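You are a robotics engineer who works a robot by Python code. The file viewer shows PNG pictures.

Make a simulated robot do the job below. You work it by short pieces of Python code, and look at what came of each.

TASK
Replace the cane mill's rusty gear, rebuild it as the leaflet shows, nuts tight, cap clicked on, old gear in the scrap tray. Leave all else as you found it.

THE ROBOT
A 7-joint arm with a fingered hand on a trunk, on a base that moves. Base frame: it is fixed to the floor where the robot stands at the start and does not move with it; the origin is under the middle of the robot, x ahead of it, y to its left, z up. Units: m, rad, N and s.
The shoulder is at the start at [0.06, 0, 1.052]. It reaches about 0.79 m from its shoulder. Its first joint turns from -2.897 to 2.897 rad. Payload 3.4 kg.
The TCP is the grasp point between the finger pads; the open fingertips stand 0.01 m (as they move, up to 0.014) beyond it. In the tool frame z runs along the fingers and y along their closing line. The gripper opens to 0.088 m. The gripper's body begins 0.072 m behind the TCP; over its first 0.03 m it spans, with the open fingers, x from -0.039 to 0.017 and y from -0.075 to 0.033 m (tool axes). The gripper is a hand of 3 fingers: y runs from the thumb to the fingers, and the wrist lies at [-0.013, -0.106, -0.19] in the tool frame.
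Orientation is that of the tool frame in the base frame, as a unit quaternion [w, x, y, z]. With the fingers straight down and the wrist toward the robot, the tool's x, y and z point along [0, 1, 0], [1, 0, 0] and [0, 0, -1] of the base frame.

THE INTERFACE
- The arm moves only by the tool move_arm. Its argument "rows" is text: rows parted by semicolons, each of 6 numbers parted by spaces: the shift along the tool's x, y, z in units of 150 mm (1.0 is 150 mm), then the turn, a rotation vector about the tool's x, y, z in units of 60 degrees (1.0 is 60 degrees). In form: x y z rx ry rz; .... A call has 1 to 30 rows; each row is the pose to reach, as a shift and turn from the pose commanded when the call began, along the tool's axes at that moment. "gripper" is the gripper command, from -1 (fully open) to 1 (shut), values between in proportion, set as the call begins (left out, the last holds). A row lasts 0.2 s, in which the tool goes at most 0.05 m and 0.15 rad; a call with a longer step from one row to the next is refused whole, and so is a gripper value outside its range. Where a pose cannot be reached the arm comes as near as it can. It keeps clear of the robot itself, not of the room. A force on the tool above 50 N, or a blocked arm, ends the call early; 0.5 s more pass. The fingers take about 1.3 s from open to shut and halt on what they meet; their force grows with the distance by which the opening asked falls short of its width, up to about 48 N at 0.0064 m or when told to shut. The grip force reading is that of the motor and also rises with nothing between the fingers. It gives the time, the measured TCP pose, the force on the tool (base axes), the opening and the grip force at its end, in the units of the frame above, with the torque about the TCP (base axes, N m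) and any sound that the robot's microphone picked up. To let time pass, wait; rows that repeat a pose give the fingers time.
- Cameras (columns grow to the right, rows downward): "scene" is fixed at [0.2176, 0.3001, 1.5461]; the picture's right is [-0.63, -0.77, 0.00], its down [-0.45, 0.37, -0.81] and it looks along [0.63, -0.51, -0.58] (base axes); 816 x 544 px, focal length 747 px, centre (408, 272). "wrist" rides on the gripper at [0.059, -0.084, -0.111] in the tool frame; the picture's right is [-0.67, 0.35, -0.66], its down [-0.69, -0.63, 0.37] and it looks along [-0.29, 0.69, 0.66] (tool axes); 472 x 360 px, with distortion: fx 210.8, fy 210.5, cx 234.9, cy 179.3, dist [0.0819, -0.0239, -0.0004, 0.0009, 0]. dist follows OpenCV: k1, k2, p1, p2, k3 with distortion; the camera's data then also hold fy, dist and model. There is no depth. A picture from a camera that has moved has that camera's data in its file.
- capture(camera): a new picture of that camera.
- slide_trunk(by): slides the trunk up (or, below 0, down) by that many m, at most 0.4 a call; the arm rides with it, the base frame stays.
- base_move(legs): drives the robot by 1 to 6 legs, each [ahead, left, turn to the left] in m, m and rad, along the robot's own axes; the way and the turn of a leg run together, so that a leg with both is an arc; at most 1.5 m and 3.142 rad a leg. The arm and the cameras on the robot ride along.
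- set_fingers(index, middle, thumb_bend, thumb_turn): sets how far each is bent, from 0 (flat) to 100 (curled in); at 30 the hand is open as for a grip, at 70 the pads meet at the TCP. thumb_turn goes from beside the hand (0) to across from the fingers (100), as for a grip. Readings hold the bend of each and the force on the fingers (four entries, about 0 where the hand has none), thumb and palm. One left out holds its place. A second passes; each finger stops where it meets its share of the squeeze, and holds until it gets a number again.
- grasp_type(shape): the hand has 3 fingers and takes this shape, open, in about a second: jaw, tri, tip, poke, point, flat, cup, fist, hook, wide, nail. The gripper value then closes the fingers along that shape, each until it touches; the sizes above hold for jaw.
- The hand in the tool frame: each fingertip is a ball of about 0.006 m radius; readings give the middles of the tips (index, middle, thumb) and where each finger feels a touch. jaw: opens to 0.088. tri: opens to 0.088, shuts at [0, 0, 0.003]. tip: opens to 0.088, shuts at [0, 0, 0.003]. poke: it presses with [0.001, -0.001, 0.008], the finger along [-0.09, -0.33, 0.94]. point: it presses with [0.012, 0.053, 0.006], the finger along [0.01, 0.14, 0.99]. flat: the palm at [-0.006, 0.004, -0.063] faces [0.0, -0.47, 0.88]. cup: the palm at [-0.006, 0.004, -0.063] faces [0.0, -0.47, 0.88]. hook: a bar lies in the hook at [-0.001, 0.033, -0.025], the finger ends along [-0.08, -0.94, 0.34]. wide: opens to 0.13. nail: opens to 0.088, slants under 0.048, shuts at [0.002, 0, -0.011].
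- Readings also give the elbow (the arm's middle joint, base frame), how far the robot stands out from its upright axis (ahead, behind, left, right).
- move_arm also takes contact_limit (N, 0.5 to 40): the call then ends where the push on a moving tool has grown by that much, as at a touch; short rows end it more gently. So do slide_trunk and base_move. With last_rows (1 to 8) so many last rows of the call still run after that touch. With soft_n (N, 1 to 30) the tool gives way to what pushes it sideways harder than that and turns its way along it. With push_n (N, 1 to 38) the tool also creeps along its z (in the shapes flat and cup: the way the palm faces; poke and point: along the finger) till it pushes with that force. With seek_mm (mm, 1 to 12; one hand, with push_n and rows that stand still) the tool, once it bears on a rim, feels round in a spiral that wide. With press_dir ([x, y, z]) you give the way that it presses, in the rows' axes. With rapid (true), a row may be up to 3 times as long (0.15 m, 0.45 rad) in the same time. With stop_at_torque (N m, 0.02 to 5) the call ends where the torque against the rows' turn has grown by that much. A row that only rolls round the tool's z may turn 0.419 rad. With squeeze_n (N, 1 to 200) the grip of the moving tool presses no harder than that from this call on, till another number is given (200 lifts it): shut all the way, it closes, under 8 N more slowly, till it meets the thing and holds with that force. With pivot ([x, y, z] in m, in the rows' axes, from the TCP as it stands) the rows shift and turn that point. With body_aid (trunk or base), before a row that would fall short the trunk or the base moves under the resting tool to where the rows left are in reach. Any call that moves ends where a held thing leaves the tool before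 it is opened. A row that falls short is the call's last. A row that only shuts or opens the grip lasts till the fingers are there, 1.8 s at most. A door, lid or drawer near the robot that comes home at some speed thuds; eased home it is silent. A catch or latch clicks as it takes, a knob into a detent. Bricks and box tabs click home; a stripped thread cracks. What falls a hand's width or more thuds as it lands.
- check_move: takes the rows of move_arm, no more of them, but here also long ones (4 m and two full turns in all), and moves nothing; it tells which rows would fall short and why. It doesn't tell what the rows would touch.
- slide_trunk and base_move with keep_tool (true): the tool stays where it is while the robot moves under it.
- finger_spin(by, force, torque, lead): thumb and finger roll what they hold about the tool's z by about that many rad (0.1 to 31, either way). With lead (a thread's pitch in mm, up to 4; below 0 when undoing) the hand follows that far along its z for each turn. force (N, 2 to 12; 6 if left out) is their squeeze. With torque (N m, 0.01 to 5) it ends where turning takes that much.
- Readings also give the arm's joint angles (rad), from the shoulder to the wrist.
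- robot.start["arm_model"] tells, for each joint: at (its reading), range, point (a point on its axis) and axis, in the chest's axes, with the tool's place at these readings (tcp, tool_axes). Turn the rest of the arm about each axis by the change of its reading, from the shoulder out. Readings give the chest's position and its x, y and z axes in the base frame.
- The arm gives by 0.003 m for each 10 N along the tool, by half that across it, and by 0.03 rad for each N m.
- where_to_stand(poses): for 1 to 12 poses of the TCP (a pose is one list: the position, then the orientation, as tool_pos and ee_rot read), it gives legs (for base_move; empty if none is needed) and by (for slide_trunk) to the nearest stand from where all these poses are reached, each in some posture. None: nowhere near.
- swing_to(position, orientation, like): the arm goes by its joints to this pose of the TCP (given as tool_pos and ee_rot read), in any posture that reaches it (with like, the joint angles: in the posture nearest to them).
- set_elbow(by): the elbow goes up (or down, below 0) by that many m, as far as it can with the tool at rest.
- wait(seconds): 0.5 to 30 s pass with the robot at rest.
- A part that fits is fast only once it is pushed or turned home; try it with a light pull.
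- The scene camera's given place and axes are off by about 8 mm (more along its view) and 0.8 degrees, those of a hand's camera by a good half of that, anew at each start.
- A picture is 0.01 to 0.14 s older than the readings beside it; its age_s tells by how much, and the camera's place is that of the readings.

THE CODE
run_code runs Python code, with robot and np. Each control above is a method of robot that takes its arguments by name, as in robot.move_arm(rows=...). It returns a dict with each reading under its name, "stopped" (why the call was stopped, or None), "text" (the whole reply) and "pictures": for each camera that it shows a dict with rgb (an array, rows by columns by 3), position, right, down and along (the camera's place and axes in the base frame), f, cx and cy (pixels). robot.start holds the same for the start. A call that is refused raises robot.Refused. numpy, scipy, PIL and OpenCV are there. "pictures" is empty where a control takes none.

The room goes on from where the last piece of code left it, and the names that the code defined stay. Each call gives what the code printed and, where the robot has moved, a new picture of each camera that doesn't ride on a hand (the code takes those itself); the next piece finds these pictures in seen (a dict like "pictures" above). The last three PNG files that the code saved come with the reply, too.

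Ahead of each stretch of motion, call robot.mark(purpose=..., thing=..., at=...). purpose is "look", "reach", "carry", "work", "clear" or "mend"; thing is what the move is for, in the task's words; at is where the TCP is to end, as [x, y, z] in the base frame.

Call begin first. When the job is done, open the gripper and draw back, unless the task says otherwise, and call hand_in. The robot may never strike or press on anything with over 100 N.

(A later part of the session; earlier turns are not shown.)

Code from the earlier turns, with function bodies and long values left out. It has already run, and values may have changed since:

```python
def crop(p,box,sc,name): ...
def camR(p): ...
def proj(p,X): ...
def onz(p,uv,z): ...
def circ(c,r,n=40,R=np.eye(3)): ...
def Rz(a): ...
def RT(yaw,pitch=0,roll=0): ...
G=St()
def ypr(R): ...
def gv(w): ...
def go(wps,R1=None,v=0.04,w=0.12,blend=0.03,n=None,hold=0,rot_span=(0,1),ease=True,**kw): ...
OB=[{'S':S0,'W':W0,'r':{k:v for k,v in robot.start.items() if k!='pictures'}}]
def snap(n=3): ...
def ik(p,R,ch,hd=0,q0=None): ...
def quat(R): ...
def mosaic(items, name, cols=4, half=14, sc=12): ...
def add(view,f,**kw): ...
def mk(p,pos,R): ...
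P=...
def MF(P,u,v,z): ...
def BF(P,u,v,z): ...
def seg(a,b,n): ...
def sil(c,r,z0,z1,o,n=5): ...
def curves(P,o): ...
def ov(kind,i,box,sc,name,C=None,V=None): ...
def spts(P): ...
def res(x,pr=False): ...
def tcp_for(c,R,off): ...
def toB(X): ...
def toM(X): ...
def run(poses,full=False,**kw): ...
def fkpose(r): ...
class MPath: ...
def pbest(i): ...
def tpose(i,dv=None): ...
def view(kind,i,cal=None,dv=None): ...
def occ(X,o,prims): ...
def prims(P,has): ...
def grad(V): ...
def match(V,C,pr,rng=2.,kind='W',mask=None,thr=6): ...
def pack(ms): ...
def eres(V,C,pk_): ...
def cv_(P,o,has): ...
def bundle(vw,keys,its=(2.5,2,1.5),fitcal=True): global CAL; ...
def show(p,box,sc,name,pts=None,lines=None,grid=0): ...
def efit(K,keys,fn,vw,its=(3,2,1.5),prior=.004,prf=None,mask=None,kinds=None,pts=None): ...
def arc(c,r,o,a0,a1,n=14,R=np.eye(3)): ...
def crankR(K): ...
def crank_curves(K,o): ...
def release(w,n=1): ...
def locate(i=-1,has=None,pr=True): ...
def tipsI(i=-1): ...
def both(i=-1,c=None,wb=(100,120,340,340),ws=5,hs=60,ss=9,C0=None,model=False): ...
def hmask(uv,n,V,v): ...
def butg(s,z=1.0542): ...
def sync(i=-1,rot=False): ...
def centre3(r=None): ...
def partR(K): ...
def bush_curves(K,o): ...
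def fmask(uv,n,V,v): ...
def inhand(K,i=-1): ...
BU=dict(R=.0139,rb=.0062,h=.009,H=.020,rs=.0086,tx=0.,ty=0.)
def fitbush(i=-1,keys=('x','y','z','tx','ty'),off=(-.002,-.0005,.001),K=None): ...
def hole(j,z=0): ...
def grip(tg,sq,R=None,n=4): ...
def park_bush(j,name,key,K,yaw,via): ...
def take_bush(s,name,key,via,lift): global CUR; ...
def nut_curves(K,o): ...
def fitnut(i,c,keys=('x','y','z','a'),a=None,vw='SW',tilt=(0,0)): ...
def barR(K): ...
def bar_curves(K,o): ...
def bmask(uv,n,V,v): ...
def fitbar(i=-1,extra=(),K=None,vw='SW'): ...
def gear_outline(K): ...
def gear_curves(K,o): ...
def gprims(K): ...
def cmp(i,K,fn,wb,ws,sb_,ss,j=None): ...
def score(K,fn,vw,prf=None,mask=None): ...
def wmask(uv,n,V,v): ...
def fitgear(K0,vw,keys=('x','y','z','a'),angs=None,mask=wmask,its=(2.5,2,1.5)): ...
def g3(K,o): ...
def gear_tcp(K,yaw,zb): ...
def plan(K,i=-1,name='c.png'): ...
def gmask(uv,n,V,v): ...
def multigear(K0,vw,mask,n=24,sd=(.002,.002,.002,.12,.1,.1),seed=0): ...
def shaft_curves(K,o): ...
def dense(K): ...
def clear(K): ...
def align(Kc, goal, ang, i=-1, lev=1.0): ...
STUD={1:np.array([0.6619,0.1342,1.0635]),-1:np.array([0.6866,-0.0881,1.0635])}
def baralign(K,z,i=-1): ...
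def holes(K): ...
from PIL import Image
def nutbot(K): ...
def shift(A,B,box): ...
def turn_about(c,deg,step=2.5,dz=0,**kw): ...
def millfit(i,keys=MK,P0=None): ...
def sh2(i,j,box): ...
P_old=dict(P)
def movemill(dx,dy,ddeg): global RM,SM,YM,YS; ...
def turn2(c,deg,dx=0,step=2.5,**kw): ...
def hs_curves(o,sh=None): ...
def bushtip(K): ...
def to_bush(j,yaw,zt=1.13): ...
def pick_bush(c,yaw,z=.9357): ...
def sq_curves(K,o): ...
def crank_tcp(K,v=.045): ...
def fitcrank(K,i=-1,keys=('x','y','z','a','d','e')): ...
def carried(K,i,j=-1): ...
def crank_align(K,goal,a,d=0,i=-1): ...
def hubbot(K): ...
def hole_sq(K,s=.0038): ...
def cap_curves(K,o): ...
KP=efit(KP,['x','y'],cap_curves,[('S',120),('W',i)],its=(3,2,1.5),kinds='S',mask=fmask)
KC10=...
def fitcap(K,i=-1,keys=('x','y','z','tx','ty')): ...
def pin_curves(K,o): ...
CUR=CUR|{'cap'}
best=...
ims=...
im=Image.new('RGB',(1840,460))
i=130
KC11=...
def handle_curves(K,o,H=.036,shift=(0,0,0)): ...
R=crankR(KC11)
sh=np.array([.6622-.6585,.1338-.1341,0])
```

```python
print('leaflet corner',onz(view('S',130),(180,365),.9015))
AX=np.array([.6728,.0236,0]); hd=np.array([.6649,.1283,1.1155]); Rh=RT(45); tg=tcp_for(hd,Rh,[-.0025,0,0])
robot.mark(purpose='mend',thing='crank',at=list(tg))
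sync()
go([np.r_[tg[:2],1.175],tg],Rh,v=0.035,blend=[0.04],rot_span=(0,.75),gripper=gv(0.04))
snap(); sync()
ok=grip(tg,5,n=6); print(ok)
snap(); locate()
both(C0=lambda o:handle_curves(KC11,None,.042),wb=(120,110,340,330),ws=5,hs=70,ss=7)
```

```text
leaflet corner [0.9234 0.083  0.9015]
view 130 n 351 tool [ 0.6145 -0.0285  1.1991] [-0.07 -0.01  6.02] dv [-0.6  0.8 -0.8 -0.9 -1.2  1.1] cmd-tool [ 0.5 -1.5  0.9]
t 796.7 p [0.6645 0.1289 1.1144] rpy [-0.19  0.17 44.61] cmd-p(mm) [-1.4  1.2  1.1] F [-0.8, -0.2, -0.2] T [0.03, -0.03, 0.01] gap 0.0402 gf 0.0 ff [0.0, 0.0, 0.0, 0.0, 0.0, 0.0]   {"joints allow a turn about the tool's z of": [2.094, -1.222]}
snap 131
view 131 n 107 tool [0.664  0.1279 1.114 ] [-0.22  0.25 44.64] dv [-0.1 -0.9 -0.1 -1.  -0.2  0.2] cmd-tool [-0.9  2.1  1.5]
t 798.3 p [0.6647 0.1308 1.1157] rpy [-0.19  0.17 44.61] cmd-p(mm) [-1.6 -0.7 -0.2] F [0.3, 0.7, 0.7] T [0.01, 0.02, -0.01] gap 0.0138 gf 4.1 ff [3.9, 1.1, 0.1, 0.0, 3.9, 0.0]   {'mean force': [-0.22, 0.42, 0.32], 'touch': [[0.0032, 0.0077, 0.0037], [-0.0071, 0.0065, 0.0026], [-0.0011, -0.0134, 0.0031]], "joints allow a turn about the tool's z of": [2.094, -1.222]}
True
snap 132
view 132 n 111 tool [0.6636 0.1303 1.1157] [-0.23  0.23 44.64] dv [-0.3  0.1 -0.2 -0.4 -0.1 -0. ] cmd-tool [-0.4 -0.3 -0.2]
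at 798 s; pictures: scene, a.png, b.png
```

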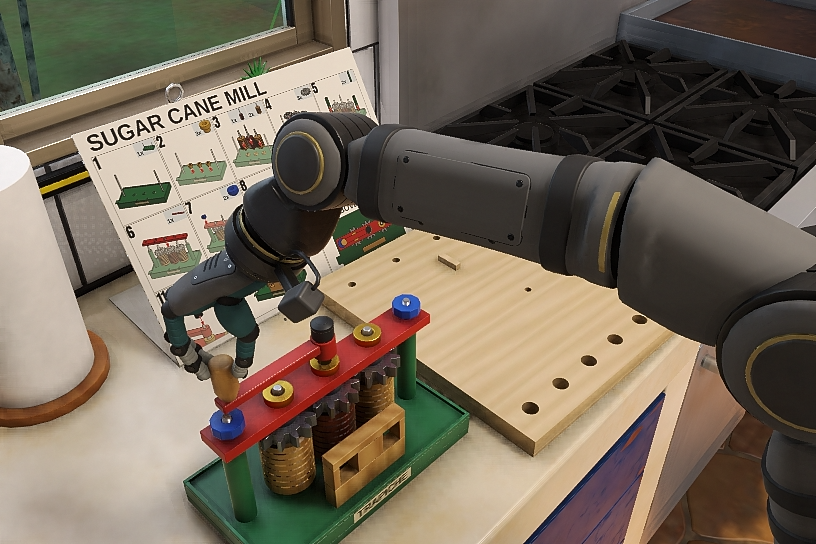

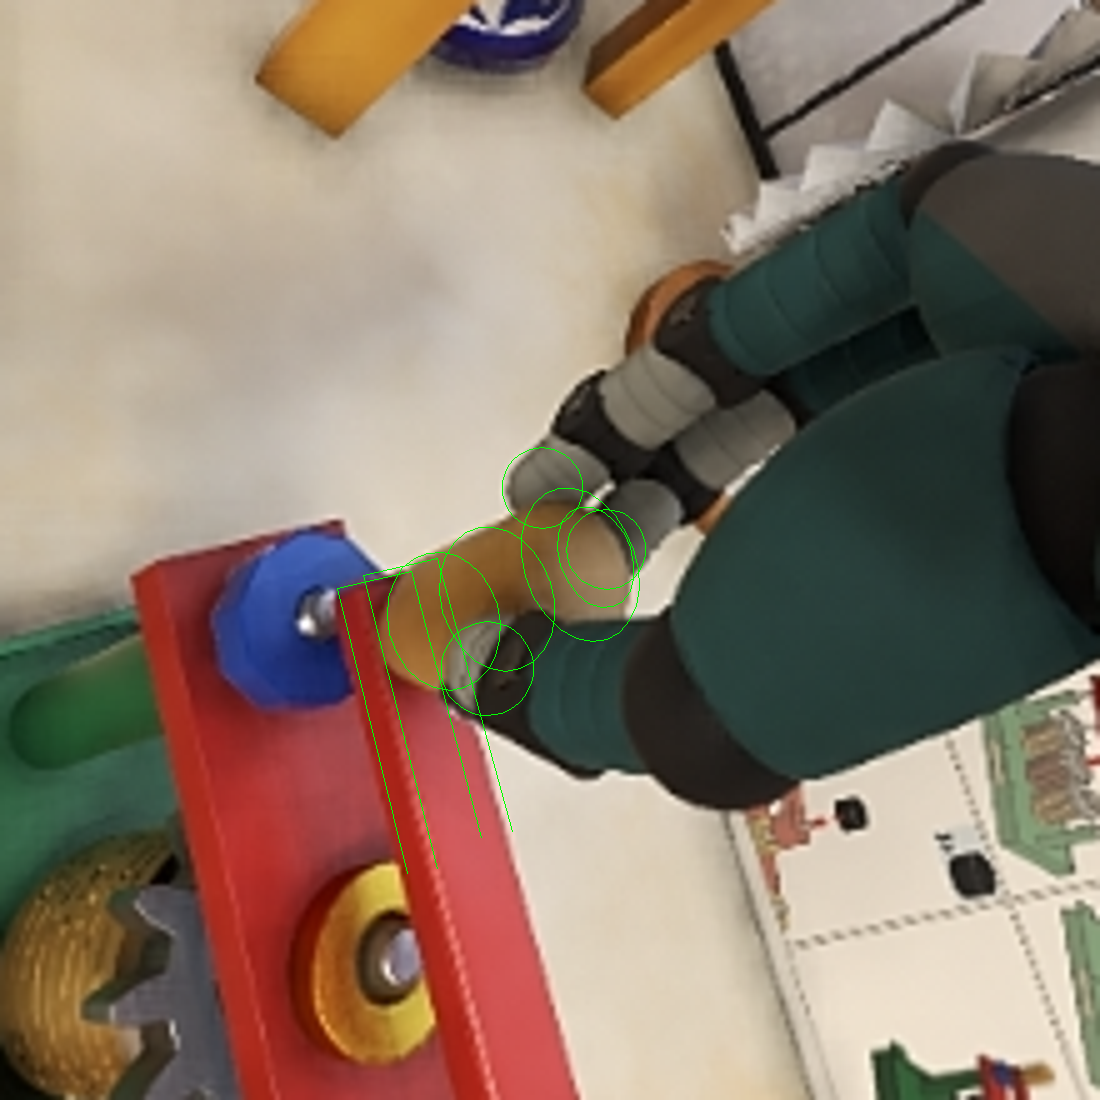

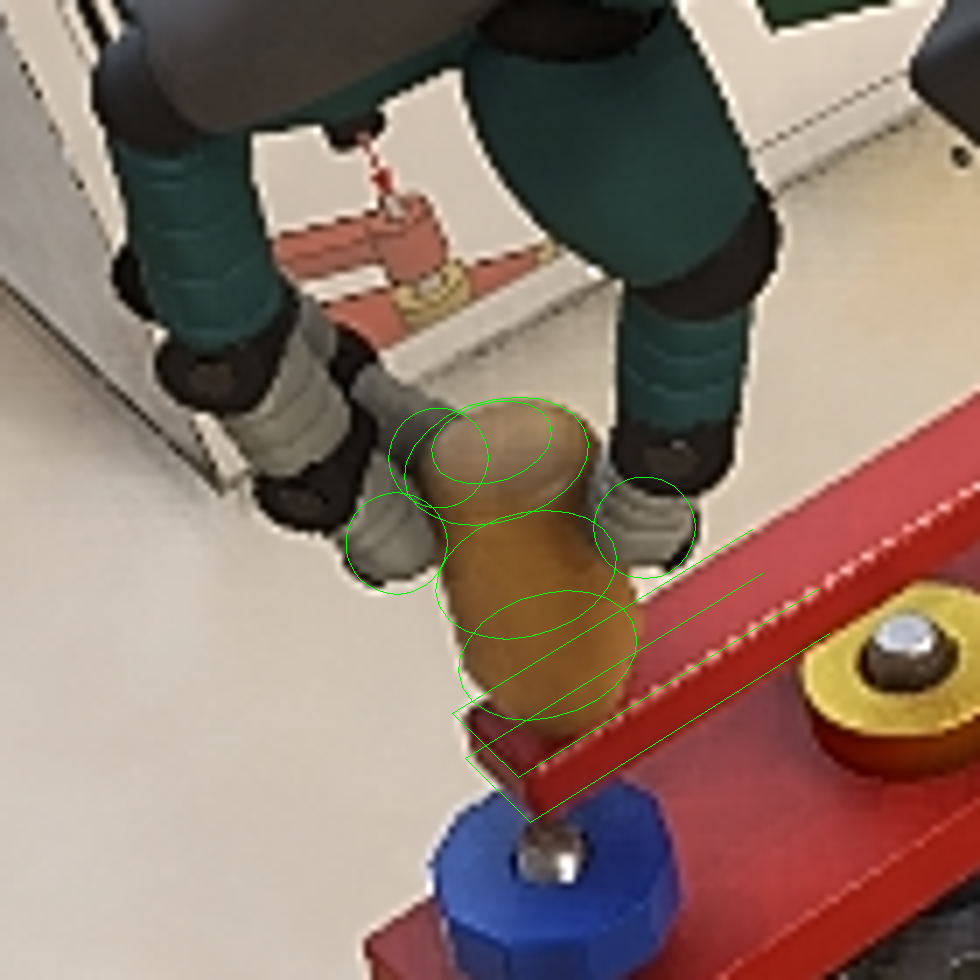

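```python
robot.mark(purpose='mend',thing='crank',at=list(AX+Rz(-30)@(G.cp-AX)))
r=turn_about(AX,-30,step=2.5,contact_limit=5)
snap(); p,R=locate(has=CUR-{'crank'})
KC12=efit(dict(KC11,a=KC11['a']+np.radians(ypr(R)[2]-44.6+1)),['a','d'],crank_curves,[('S',len(OB)-1),('W',len(OB)-1)],its=(4,3,2,1.5),prior=dict(a=.05,d=.05),kinds='S',mask=hmask); print(np.degrees([KC12['a'],KC12['d']]))
both(C0=lambda o:handle_curves(KC12,None,.042),wb=(60,60,400,340),ws=3,hs=110,ss=5)
```

```text
t 801.3 p [0.7172 0.1221 1.1161] rpy [-0.07  0.09 14.95] cmd-p(mm) [ 0.5 -1.5 -0.6] F [-0.7, 1.3, 2.2] T [-0.01, -0.03, 0.05] gap 0.015 gf 4.8 ff [5.3, 1.3, 0.1, 0.0, 5.4, 0.0]   {'touch': [[0.0028, 0.0071, 0.0038], [-0.0068, 0.0071, 0.0026], [-0.001, -0.0133, 0.002]], "joints allow a turn about the tool's z of": [1.222, -1.222]}
snap 133
view 133 n 134 tool [0.7178 0.1215 1.1164] [ 0.    0.07 14.98] dv [-0.  -0.4 -0.2 -0.3 -0.2  0.4] cmd-tool [-0.2 -0.9 -0.9]
n [112, 30] cost 79.2 {'a': -0.4147, 'd': -0.0091}
[-23.7622  -0.523 ]
at 801 s; pictures: scene, a.png, b.png
```

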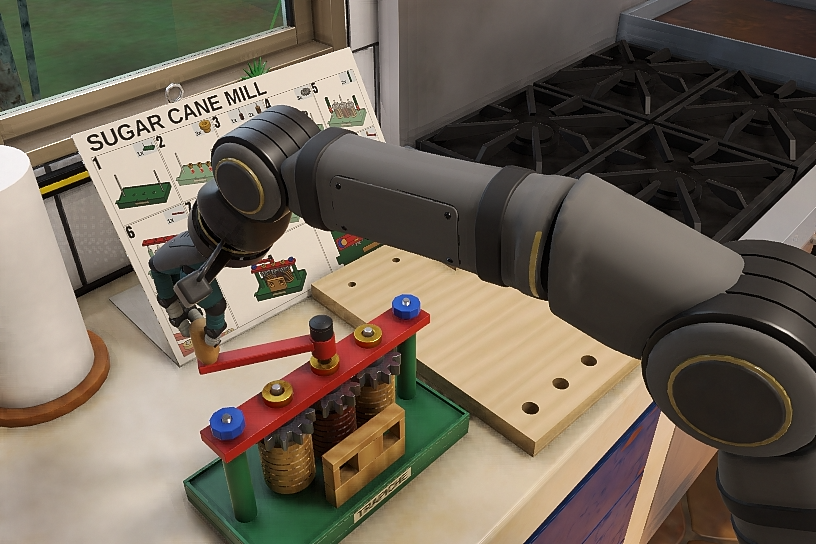

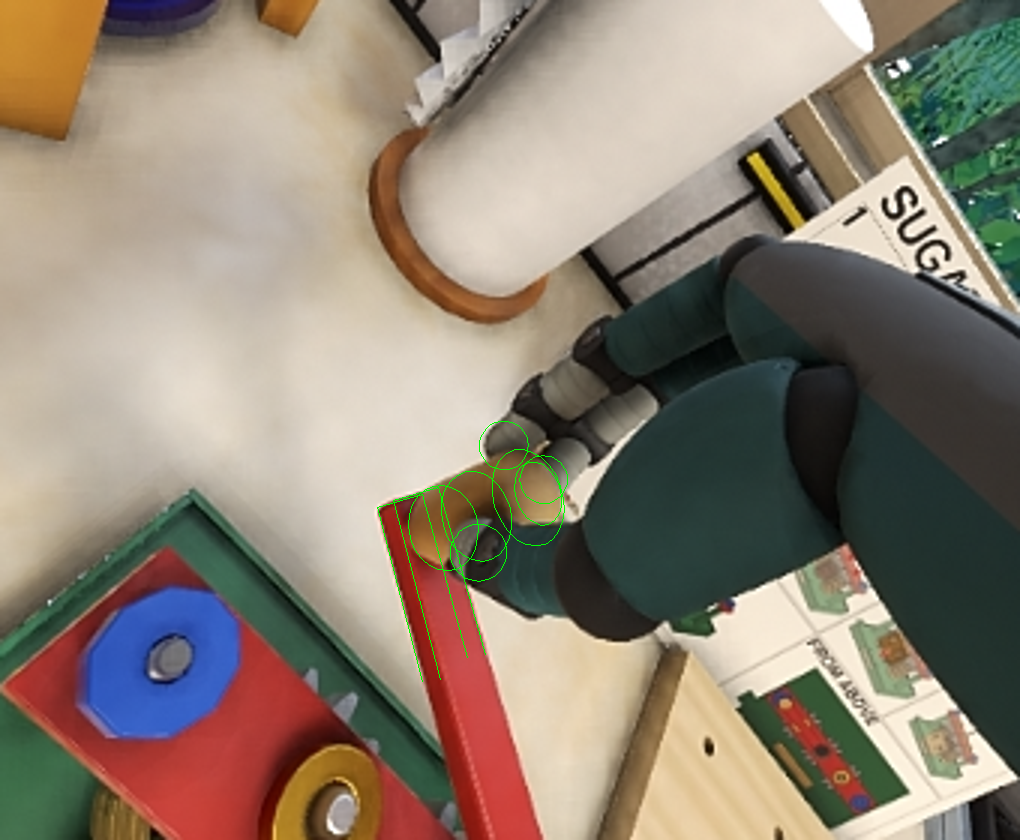

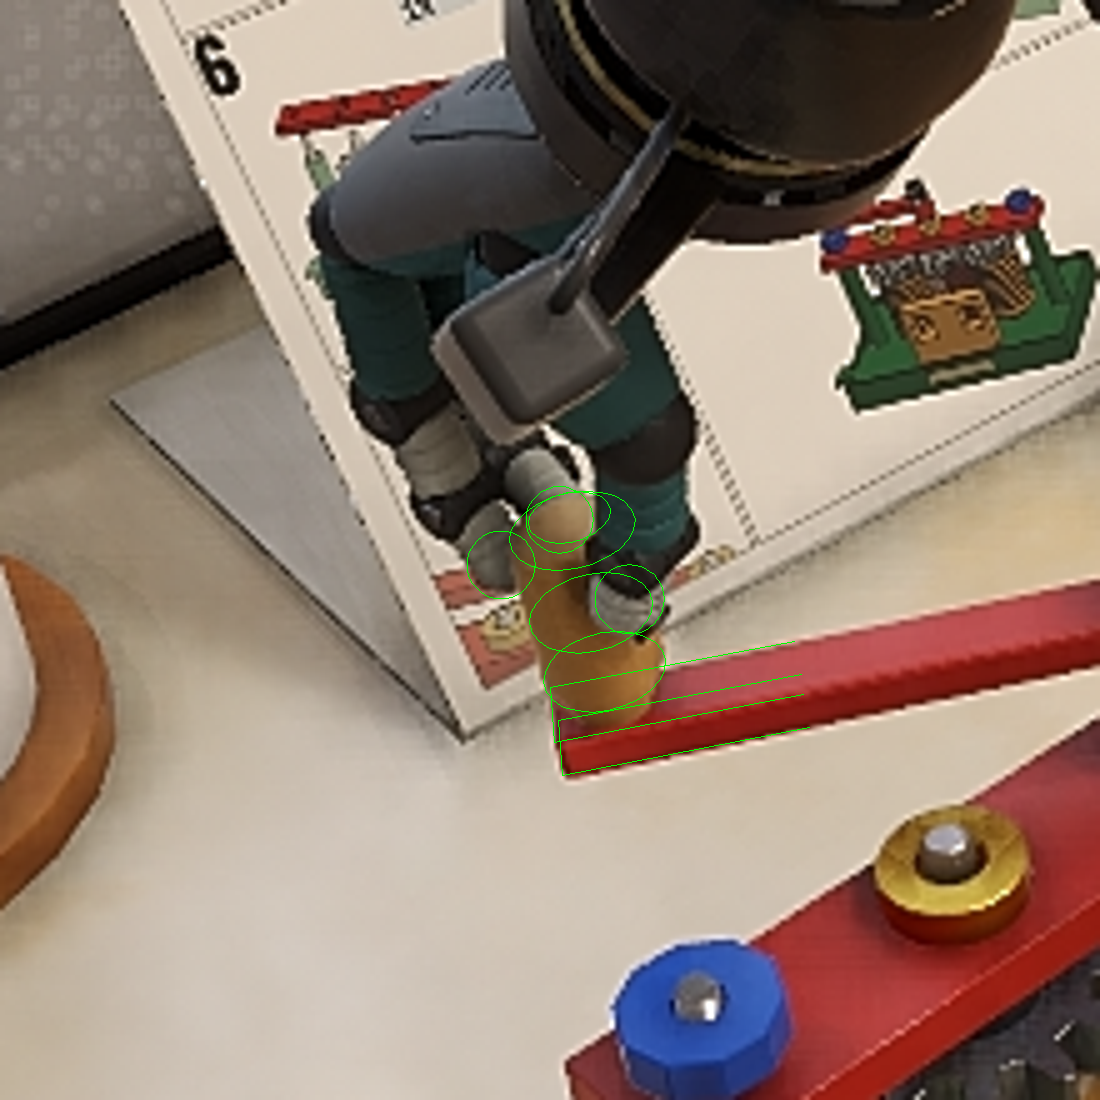

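```python
CUR=CUR-{'crank'}
release(0.044)
cN=np.array([.6585,.1341,1.0602]); Rn=RT(74.7); tg=tcp_for(cN,Rn,[-.0005,-.0008,-.003])
robot.mark(purpose='mend',thing='nut',at=list(tg))
go([np.r_[G.cp[:2],1.15],np.r_[tg[:2],1.15],tg+[0,0,.014]],Rn,v=0.03,w=0.14,blend=[0.014,0.025],rot_span=(.12,.72))
snap(); sync(); K0=fitnut(-1,cN)
go([tg+[0,0,.001]],Rn,v=0.006)
snap(); sync()
ok=grip(tg,22,n=5); print(ok)
snap(); locate(); K0=fitnut(-1,cN,a=K0['a']); print(inhand(K0))
both(C0=lambda o:nut_curves(K0,o),wb=(140,130,340,330),ws=5,hs=70,ss=7)
```

```text
t 802.7 p [0.7195 0.1201 1.1167] rpy [-0.07  0.09 14.95] cmd-p(mm) [-1.8  0.5 -1.2] F [-0.2, 0.1, -0.7] T [0.01, -0.04, 0.0] gap 0.0443 gf 0.0 ff [0.0, 0.1, 0.0, 0.1, 0.0, 0.0]   {'mean force': [0.1, 0.61, 0.45], "joints allow a turn about the tool's z of": [1.222, -1.222]}
t 806.6 p [0.6585 0.1366 1.0725] rpy [-0.13  0.1  74.49] cmd-p(mm) [-0.3 -1.6 -1.3] F [-0.3, -0.6, 0.3] T [-0.02, -0.02, 0.02] gap 0.0441 gf 0.1 ff [0.0, 0.0, 0.0, 0.0, 0.0, 0.1]   {"joints allow a turn about the tool's z of": [2.793, -0.873]}
snap 134
view 134 n 113 tool [0.6577 0.1349 1.0717] [-0.06  0.14 74.52] dv [ 0.3 -1.  -0.2 -0.4  0.6 -0.3] cmd-tool [ 0.5  0.1 -0.5]
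nut 78.5 {'x': 0.6581, 'y': 0.134, 'z': 1.0605, 'a': 0.3716} ang 21.3
t 807.7 p [0.6595 0.1367 1.0574] rpy [-0.13  0.1  74.49] cmd-p(mm) [-1.3 -1.7  0.8] F [-0.3, 0.4, 0.1] T [0.02, 0.02, -0.03] gap 0.0441 gf 0.1 ff [0.0, 0.0, 0.0, 0.0, 0.0, 0.0]   {"joints allow a turn about the tool's z of": [2.793, -1.047]}
snap 135
view 135 n 98 tool [0.6584 0.1349 1.0578] [-0.08  0.17 74.45] dv [-0.4 -1.2  0.  -0.7  0.9 -0.1] cmd-tool [-0.2  0.1  0.4]
t 810.0 p [0.6583 0.1347 1.0593] rpy [-0.13  0.1  74.49] cmd-p(mm) [-0.1  0.3 -2.1] F [-2.3, -0.6, -0.2] T [0.0, 0.02, 0.0] gap 0.0205 gf 15.4 ff [9.1, 5.2, 0.0, 0.1, 14.4, 0.0]   {'mean force': [-1.89, -0.11, 0.05], 'touch': [[0.0043, 0.0129, 0.0026], [-0.0088, 0.0121, 0.0026], [0.0, -0.0159, 0.0024]], "joints allow a turn about the tool's z of": [2.793, -1.047]}
True
snap 136
view 136 n 100 tool [0.6576 0.1345 1.0585] [-0.09  0.13 74.45] dv [-0.1 -0.4 -0.3 -0.   0.5 -0.4] cmd-tool [ 0.6  0.5 -1.3]
nut 55.5 {'x': 0.658, 'y': 0.134, 'z': 1.0604, 'a': 0.3852} ang 22.1
(array([-0.0005, -0.0004, -0.0019]), array([-0.0016, -0.0023, -1.    ]))
at 810 s; pictures: scene, a.png, b.png
```

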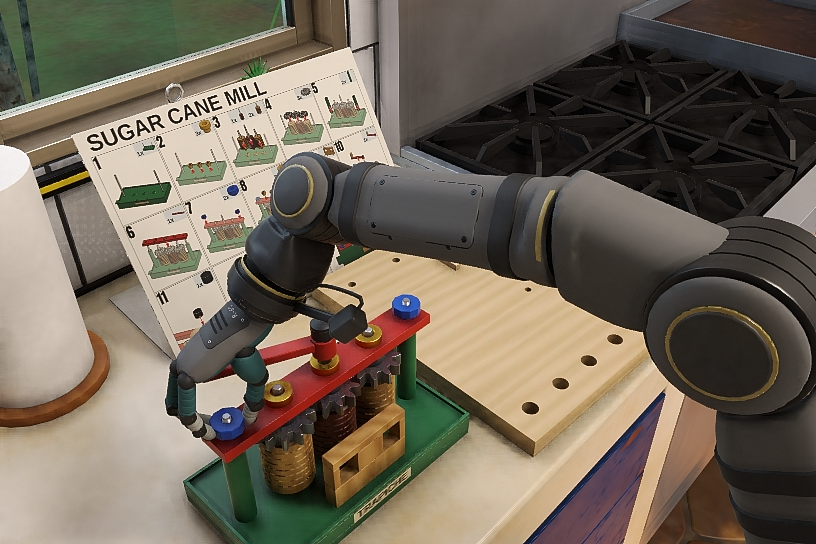

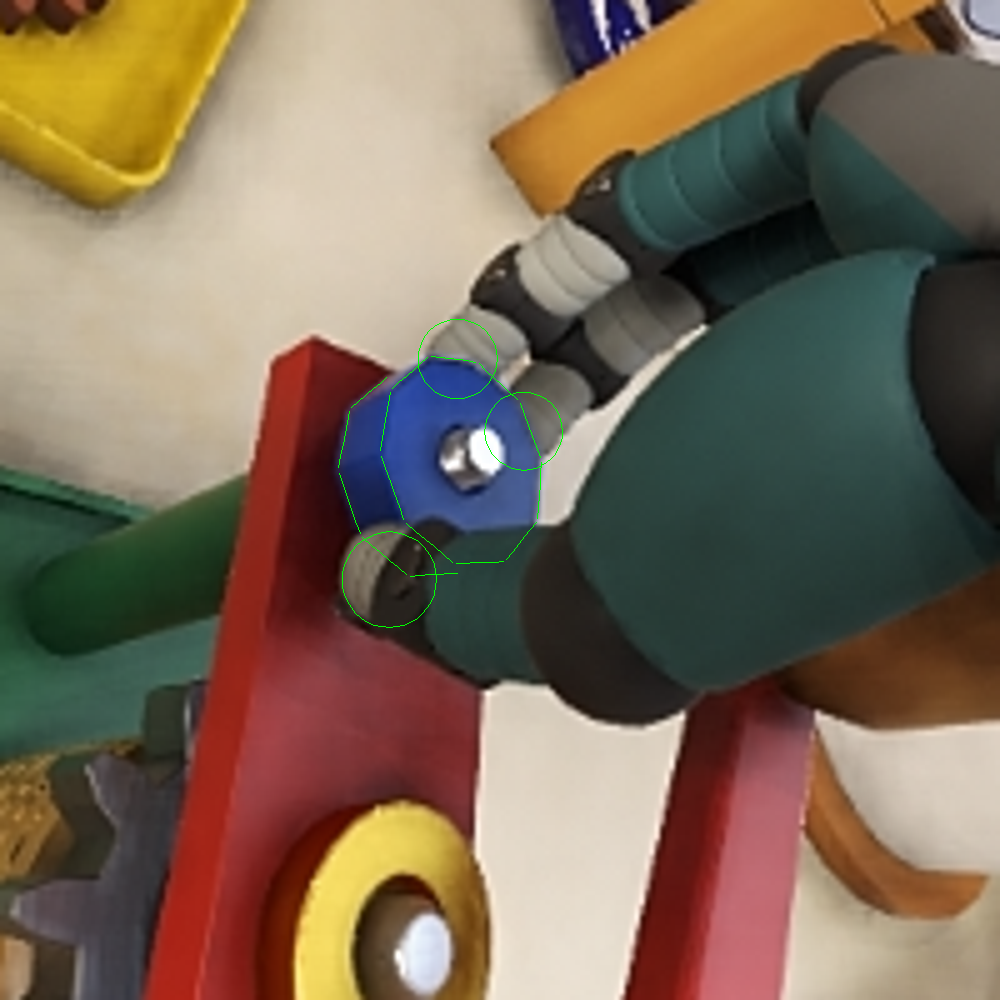

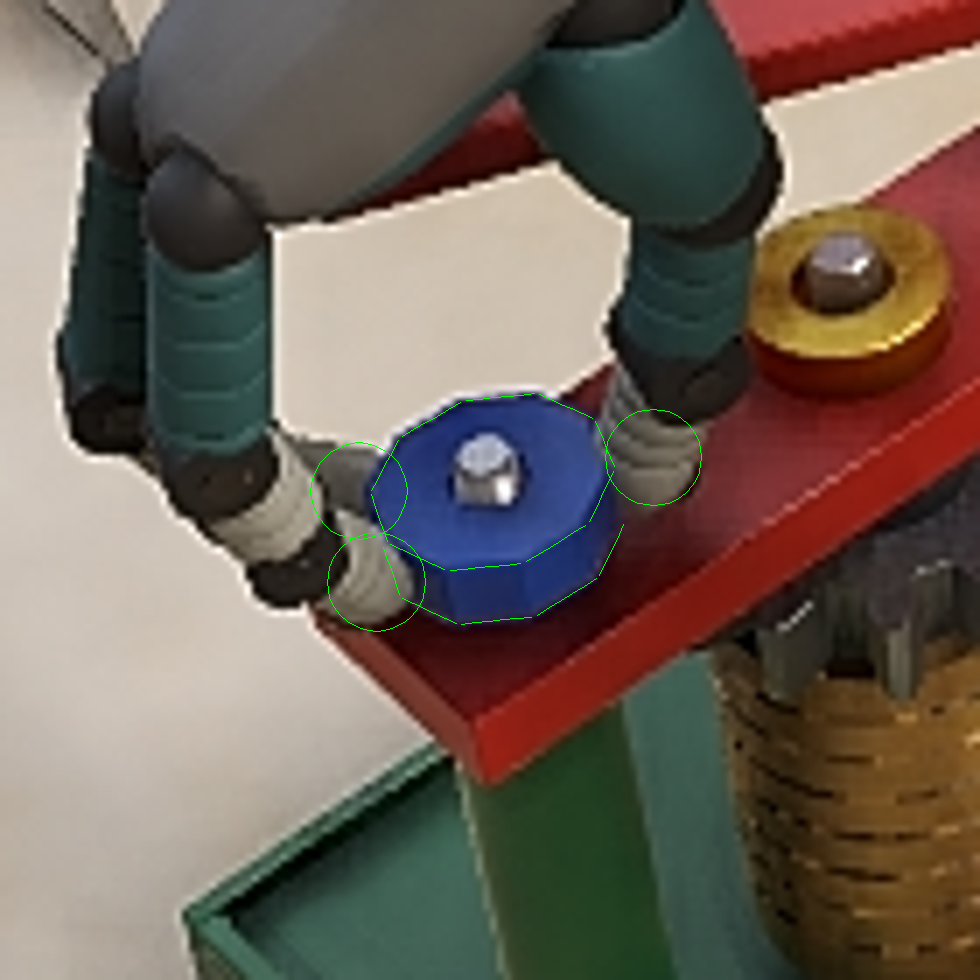

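```python
cN=np.array([.6581,.134,1.0602])
robot.mark(purpose='work',thing='nut',at=list(G.cp))
r=turn2(cN,-22,dx=0,dz=0,step=2.2,stop_at_torque=0.22) if False else turn2(cN,-22,dx=0,step=2.2,stop_at_torque=0.22)
snap(); locate(); K1=fitnut(-1,cN); print(inhand(K1)); print(r['fingertips'])
both(C0=lambda o:nut_curves(K1,o),wb=(140,130,340,330),ws=5,hs=70,ss=7)
```

```text
t 813.0 p [0.6576 0.1363 1.0588] rpy [-0.15  0.07 52.91] cmd-p(mm) [ 1.  -1.4 -1.6] F [-2.7, -0.8, 0.2] T [0.05, -0.02, 0.21] gap 0.0188 gf 21.7 ff [15.6, 7.2, 0.0, 0.0, 20.5, 0.0]   {'touch': [[0.0064, 0.012, 0.0026], [-0.0072, 0.0119, 0.0033], [-0.0018, -0.015, 0.0023]], "joints allow a turn about the tool's z of": [2.443, -1.396]}
snap 137
view 137 n 80 tool [0.6571 0.1357 1.0578] [-0.12  0.06 52.85] dv [ 0.1 -0.8 -0.5 -0.3 -0.4 -0.1] cmd-tool [ 1.5 -0.8 -0.6]
nut 43.9 {'x': 0.6579, 'y': 0.1342, 'z': 1.0605, 'a': 0.3868} ang 22.2
(array([-0.0015, -0.0007, -0.0027]), array([-0.002, -0.001, -1.   ]))
[[0.0066, 0.0144, 0.0036], [-0.0091, 0.0147, 0.0031], [-0.0024, -0.0173, 0.0016]]
at 813 s; pictures: scene, a.png, b.png
```

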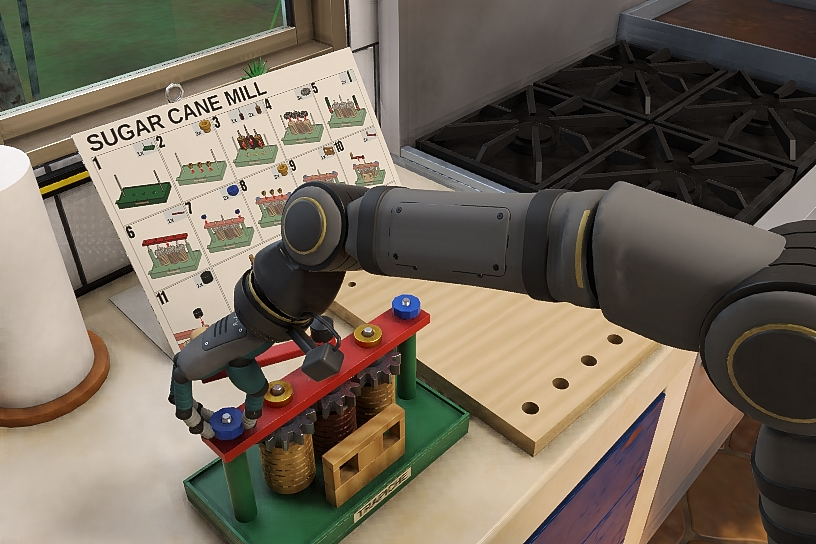

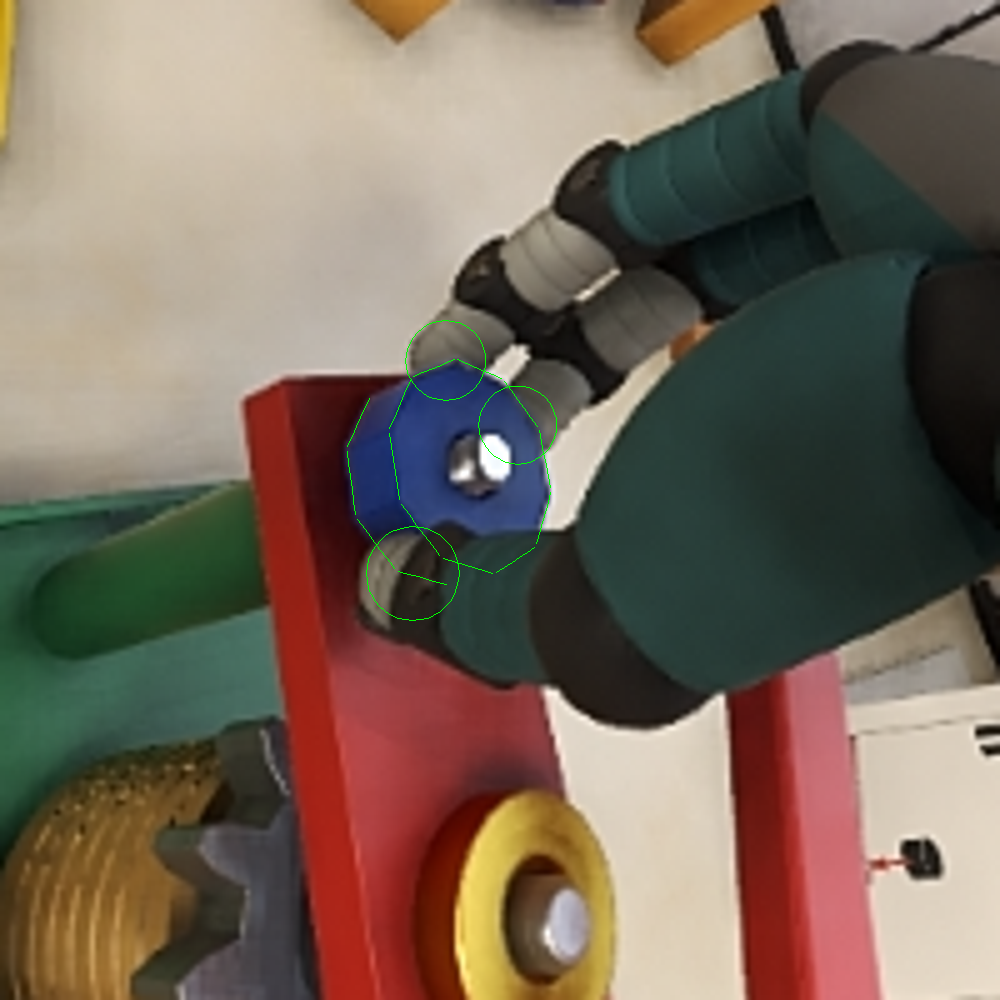

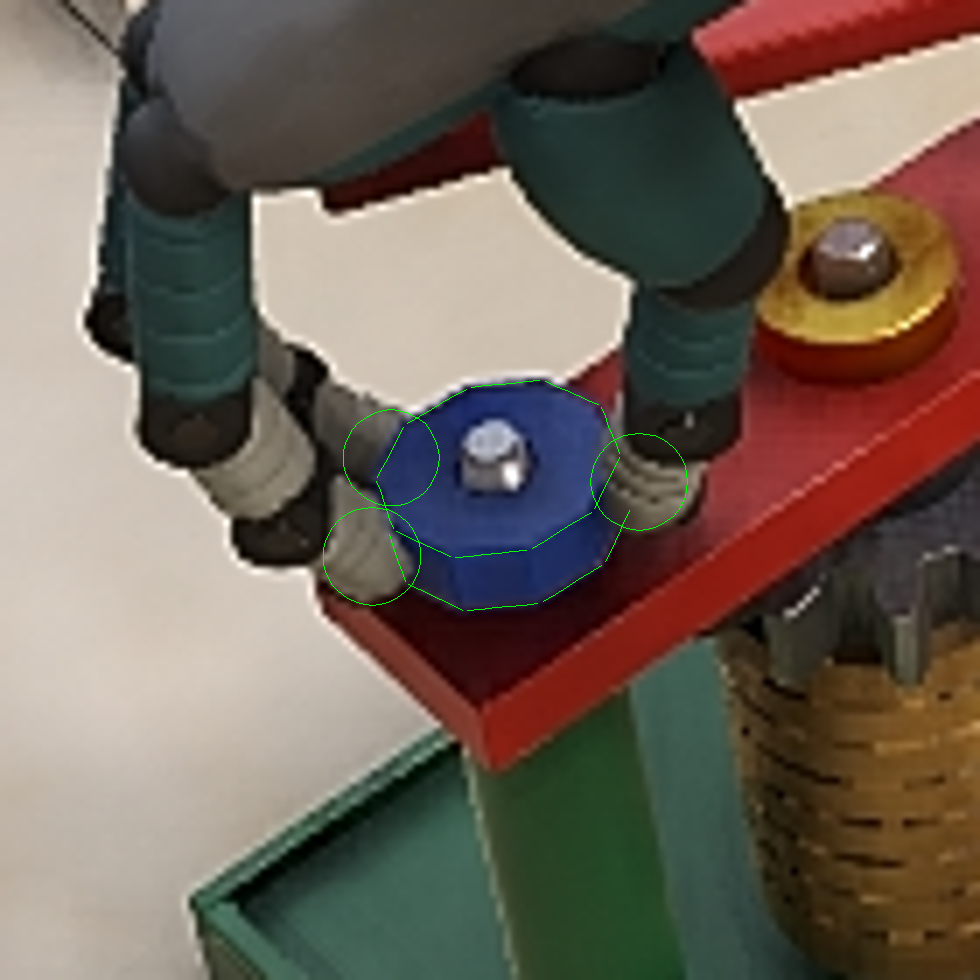

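```python
robot.mark(purpose='clear',thing='nut',at=list(G.cp+[0,0,.09]))
turn2(cN,6,step=1.5,gripper=1,squeeze_n=4)
release(0.044)
i=len(OB)-1
KC13=efit(dict(KC12,d=-.04),['a','d'],crank_curves,[('S',136),('S',137),('W',134)],its=(4,3,2,1.5),prior=dict(a=.05,d=.02),kinds='S',mask=hmask)
hd=np.array([KC13[k] for k in 'xyz'])+crankR(KC13)@[0,KC13['hd'],.035]; hd[2]=1.1155; print(hd,np.degrees(KC13['a']))
Rh=RT(17); tg=tcp_for(hd,Rh,[-.0025,-.001,0])
robot.mark(purpose='mend',thing='crank',at=list(tg))
go([np.r_[G.cp[:2],1.152],np.r_[tg[:2],1.152],tg+[0,0,.001]],Rh,v=0.03,w=0.14,blend=[0.022,0.014],rot_span=(.35,.85))
snap(); sync(); K1=fitnut(-1,cN); print(millfit(len(OB)-1))
KC13=efit(KC13,['a','d'],crank_curves,[('S',len(OB)-1),('W',len(OB)-1)],its=(4,3,2,1.5),prior=dict(a=.05,d=.02),kinds='S',mask=hmask)
hd=np.array([KC13[k] for k in 'xyz'])+crankR(KC13)@[0,KC13['hd'],.035]; hd[2]=1.1155; print(hd,np.degrees(KC13['a']))
both(C0=lambda o:handle_curves(KC13,None,.042),wb=(60,60,400,340),ws=3,hs=110,ss=5)
```

```text
t 814.4 p [0.6589 0.136  1.0587] rpy [ 0.11  0.03 58.42] cmd-p(mm) [-0.4 -1.1 -1.5] F [-2.2, 1.1, 0.4] T [-0.03, 0.02, 0.02] gap 0.0235 gf 3.7 ff [3.7, 2.0, 0.1, 0.0, 4.6, 0.0]   {'touch': [[0.0037, 0.0125, 0.0025], [-0.0057, 0.0121, 0.0032], [0.0021, -0.0161, 0.003]], "joints allow a turn about the tool's z of": [2.618, -1.222]}
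t 815.7 p [0.6601 0.1353 1.0584] rpy [ 0.22  0.06 58.53] cmd-p(mm) [-1.6 -0.4 -1.2] F [-0.2, 0.6, -0.1] T [0.0, 0.0, 0.04] gap 0.0422 gf 0.1 ff [0.1, 0.1, 0.0, 0.0, 0.0, 0.0]   {'mean force': [-0.51, 0.42, 0.29], "joints allow a turn about the tool's z of": [2.618, -1.222]}
n [31, 48, 4] cost 53.6 {'a': -0.4052, 'd': -0.039}
[0.7139 0.12   1.1155] -23.214035979081235
t 819.1 p [0.7153 0.1238 1.1163] rpy [-0.11  0.34 17.09] cmd-p(mm) [-1.2 -1.1  0.2] F [-0.1, 0.4, -0.2] T [0.0, 0.0, 0.03] gap 0.0426 gf 0.1 ff [0.1, 0.0, 0.0, 0.0, 0.1, 0.1]   {"joints allow a turn about the tool's z of": [1.222, -1.222]}
snap 138
view 138 n 131 tool [0.7158 0.1236 1.1169] [-0.11  0.33 17.09] dv [ 0.3  0.1 -0.1 -0.3 -0.5  0.1] cmd-tool [-1.6 -0.9 -0.4]
nut 85.8 {'x': 0.6594, 'y': 0.1341, 'z': 1.0597, 'a': 0.3561} ang 20.4
(array([0.6724, 0.0232, 0.118 ]), 115)
n [119, 56] cost 68.9 {'a': -0.3293, 'd': -0.0401}
[0.7065 0.1229 1.1155] -18.865537882186143
at 819 s; pictures: scene, a.png, b.png
```

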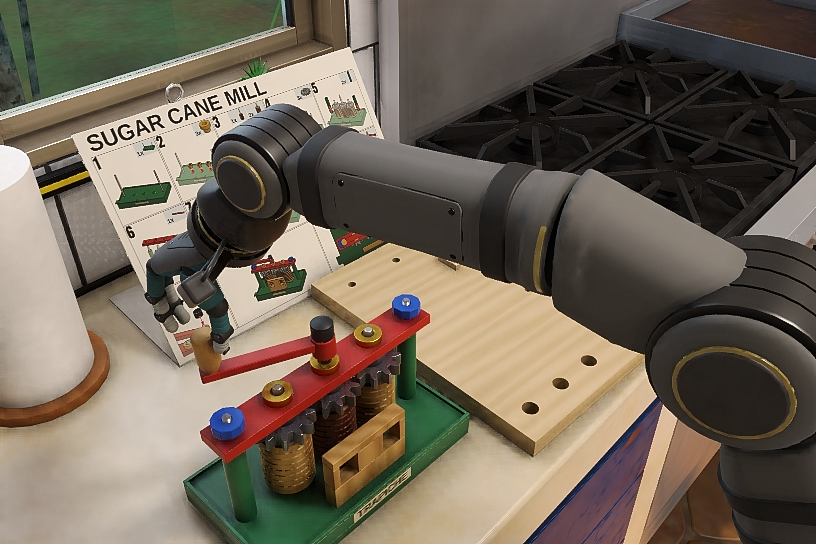

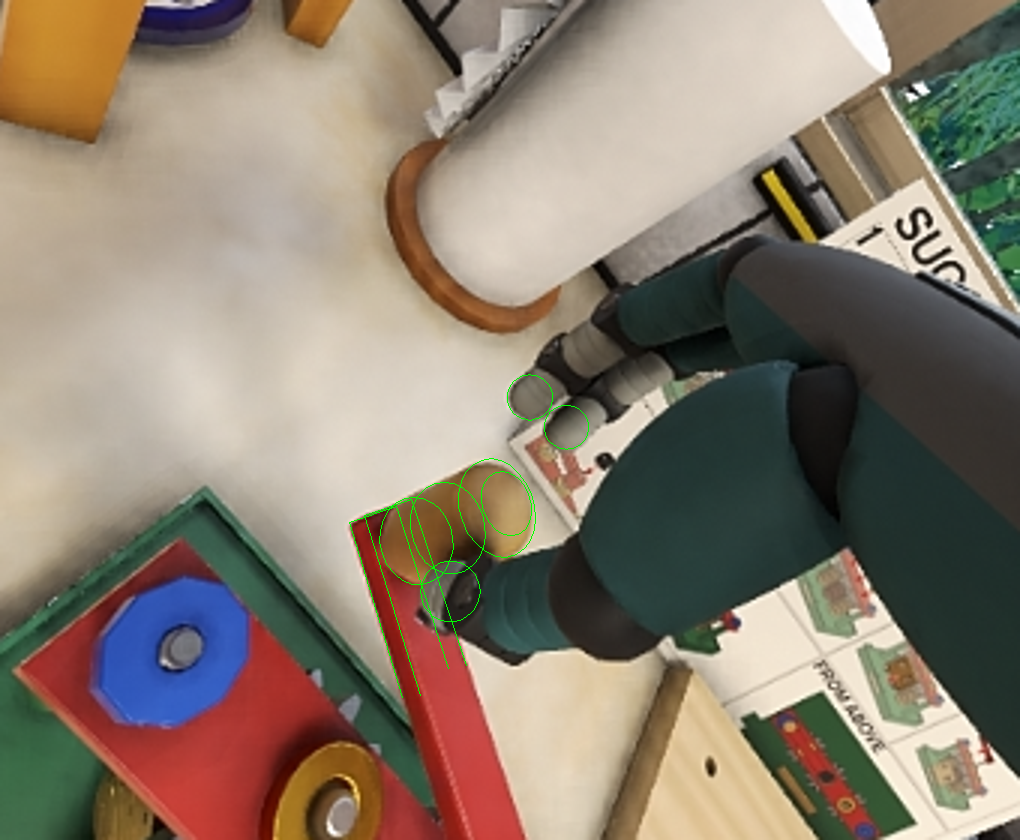

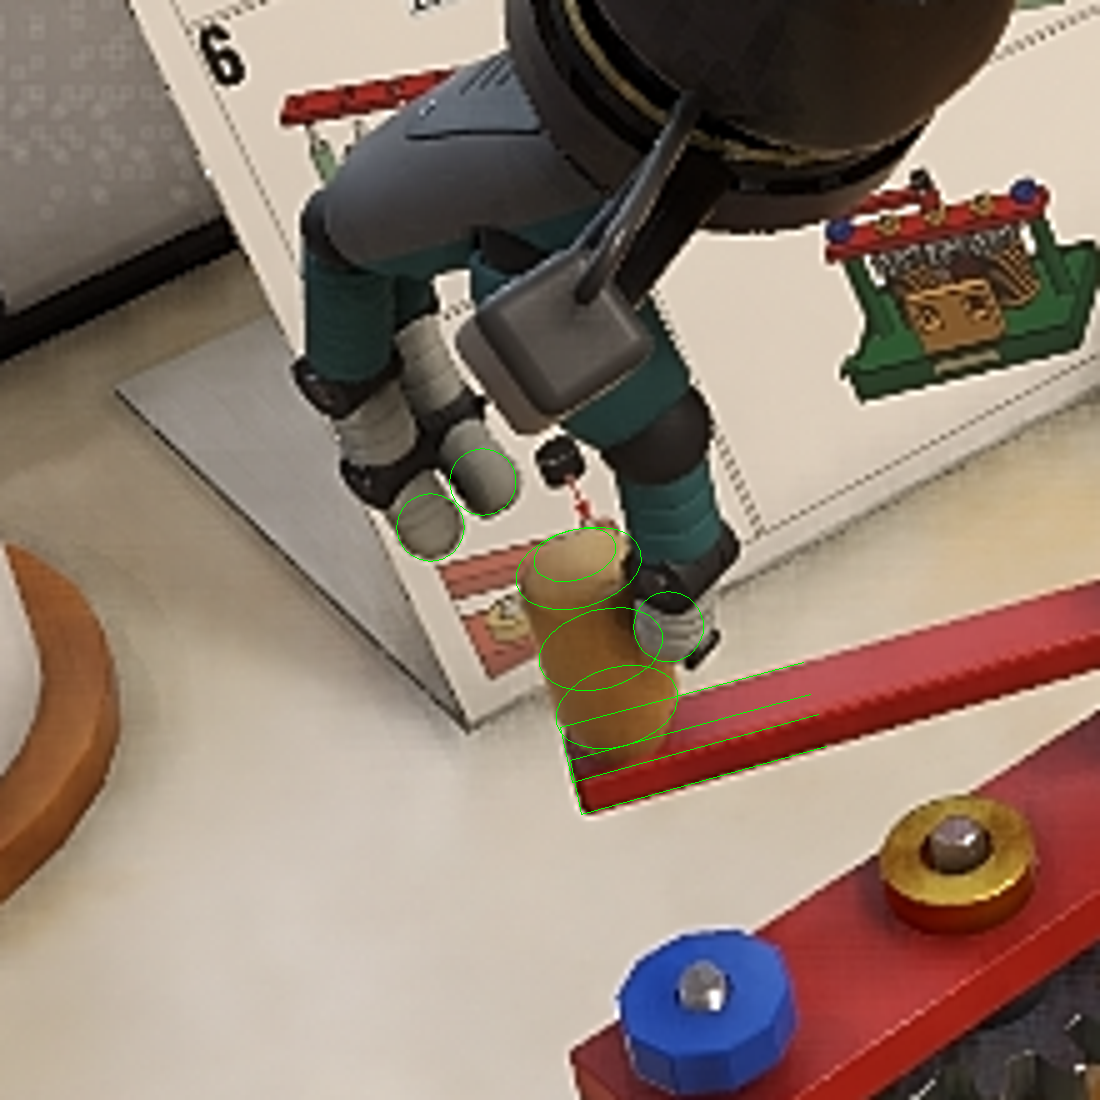

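```python
tg=tcp_for(hd,Rh,[-.0025,-.001,0])
robot.mark(purpose='mend',thing='crank',at=list(AX+Rz(29)@(tg-AX)))
go([tg],Rh,n=3,gripper=gv(.034)); ok=grip(tg,5,n=4); print(ok)
if ok:
    r=turn_about(AX,29,step=2.5,contact_limit=5)
    if not r['stopped']:
        end=np.array([.60,-.03,1.21])
        robot.mark(purpose='clear',thing='crank',at=list(end))
        release(0.044)
        go([G.cp+[0,0,.07],end],RT(8),v=0.04,blend=[0.035],rot_span=(.25,1),gripper=-1,hold=1)
        CUR=CUR|{'crank'}
snap(5); locate(); i=len(OB)-1
KC14=efit(KC11,['x','y','z','a','d'],crank_curves,[('S',i),('W',i)],its=(5,4,3,2,1.5),prior=dict(x=.001,y=.001,a=.1,d=.05),kinds='S',mask=hmask); print(np.degrees([KC14['a'],KC14['d']]))
for s in (1,-1): fitnut(i,np.r_[STUD[s][:2],1.060])
for s in (1,0,-1):
    c=MF(P,0,s*P['pr'],1.0529); efit(dict(BU,x=c[0],y=c[1],z=c[2]),['x','y','z'],lambda K,o:{k:v for k,v in bush_curves(K,o).items() if k!='sb'},[('S',i),('W',i)],kinds='S',prior=dict(x=.0007,y=.0007))
for k in (0,130,i):
    c=np.array([P_old['mx'],P_old['my']]) if k==0 else AX
    efit(dict(KP,x=c[0],y=c[1],z=1.0996),['x','y','z'],cap_curves,[('S',k)],kinds='S',prior=dict(x=.0003,y=.0003))
print(millfit(i))
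box=(170,280,480,544)
ims=[Image.fromarray(OB[k]['S']['rgb']).crop(box).resize((930,792),Image.LANCZOS) for k in (0,i)]
im=Image.new('RGB',(1860,792)); [im.paste(x,(k*930,0)) for k,x in enumerate(ims)]; im.save('a.png')
crop(OB[i]['W'],(0,0,472,360),2.6,'b.png')
print([(r['time_s'],r['heard']) for r in G.log if r.get('heard')])
```

```text
t 820.2 p [0.7059 0.126  1.1155] rpy [-0.11  0.34 17.09] cmd-p(mm) [ 0.8 -0.4  0. ] F [-0.1, 0.0, 0.1] T [-0.01, -0.01, 0.01] gap 0.0351 gf 0.0 ff [0.0, 0.0, 0.0, 0.0, 0.1, 0.1]   {"joints allow a turn about the tool's z of": [1.396, -1.222]}
t 822.2 p [0.706  0.126  1.1157] rpy [-0.11  0.34 17.09] cmd-p(mm) [ 0.7 -0.4 -0.2] F [0.0, -0.5, 0.2] T [0.0, -0.01, -0.01] gap 0.0153 gf 4.1 ff [1.2, 2.5, 0.1, 0.0, 3.5, 0.0]   {'mean force': [-0.14, -0.12, 0.18], 'touch': [[0.0028, 0.009, 0.003], [-0.0083, 0.009, 0.0034], [-0.0012, -0.0101, 0.003]], "joints allow a turn about the tool's z of": [1.396, -1.222]}
True
t 825.1 p [0.6519 0.1298 1.1169] rpy [ 0.15 -0.06 45.95] cmd-p(mm) [ 1.1 -0.5 -1.4] F [-0.1, 0.4, 1.0] T [0.0, -0.02, -0.02] gap 0.0154 gf 4.9 ff [2.5, 3.3, 0.0, 0.1, 4.6, 0.0]   {'touch': [[0.003, 0.0091, 0.0038], [-0.0074, 0.0083, 0.0034], [-0.0013, -0.0102, 0.0031]], "joints allow a turn about the tool's z of": [2.269, -1.222]}
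t 826.7 p [0.6527 0.128  1.1156] rpy [ 0.    0.   45.84] cmd-p(mm) [ 0.3  1.3 -0.1] F [-0.2, 0.2, 0.1] T [0.03, 0.0, 0.0] gap 0.0418 gf 0.1 ff [0.0, 0.0, 0.0, 0.0, 0.0, 0.1]   {'mean force': [0.41, 0.4, 0.5], "joints allow a turn about the tool's z of": [2.269, -1.222]}
t 829.3 p [ 0.5986 -0.0293  1.2116] rpy [-0.08  0.09  8.03] cmd-p(mm) [ 1.4 -0.7 -1.6] F [-0.5, 0.5, -1.2] T [-0.02, -0.04, 0.0] gap 0.0832 gf 0.2 ff [0.1, 0.0, 0.0, 0.1, 0.0, 0.1]   {"joints allow a turn about the tool's z of": [1.745, -1.571]}
snap 139
view 139 n 378 tool [ 0.5976 -0.0299  1.2111] [-0.11 -0.07  8.04] dv [-0.1 -0.4 -1.1 -0.1 -1.6  0.9] cmd-tool [ 2.4 -0.1 -1.1]
n [120, 117] cost 35.5 {'x': 0.6719, 'y': 0.0249, 'z': 1.084, 'a': 0.1155, 'd': -0.0405}
[ 6.6204 -2.3215]
nut 78.7 {'x': 0.6585, 'y': 0.1341, 'z': 1.0601, 'a': 0.3685} ang 21.1
nut 120.5 {'x': 0.6852, 'y': -0.0882, 'z': 1.0597, 'a': 0.2247} ang 12.9
n [67, 54] cost 36.0 {'x': 0.6669, 'y': 0.0792, 'z': 1.053}
n [59, 57] cost 30.2 {'x': 0.6723, 'y': 0.0235, 'z': 1.0529}
n [74, 68] cost 35.4 {'x': 0.679, 'y': -0.0333, 'z': 1.053}
n [46] cost 10.2 {'x': 0.6748, 'y': 0.0229, 'z': 1.0999}
n [47] cost 11.8 {'x': 0.6727, 'y': 0.0233, 'z': 1.1005}
n [47] cost 12.8 {'x': 0.6729, 'y': 0.0239, 'z': 1.0995}
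(array([0.6724, 0.0232, 0.1178]), 116)
[(18.1, 'pop'), (784.6, 'snap')]
at 829 s; pictures: scene, a.png, b.png
```

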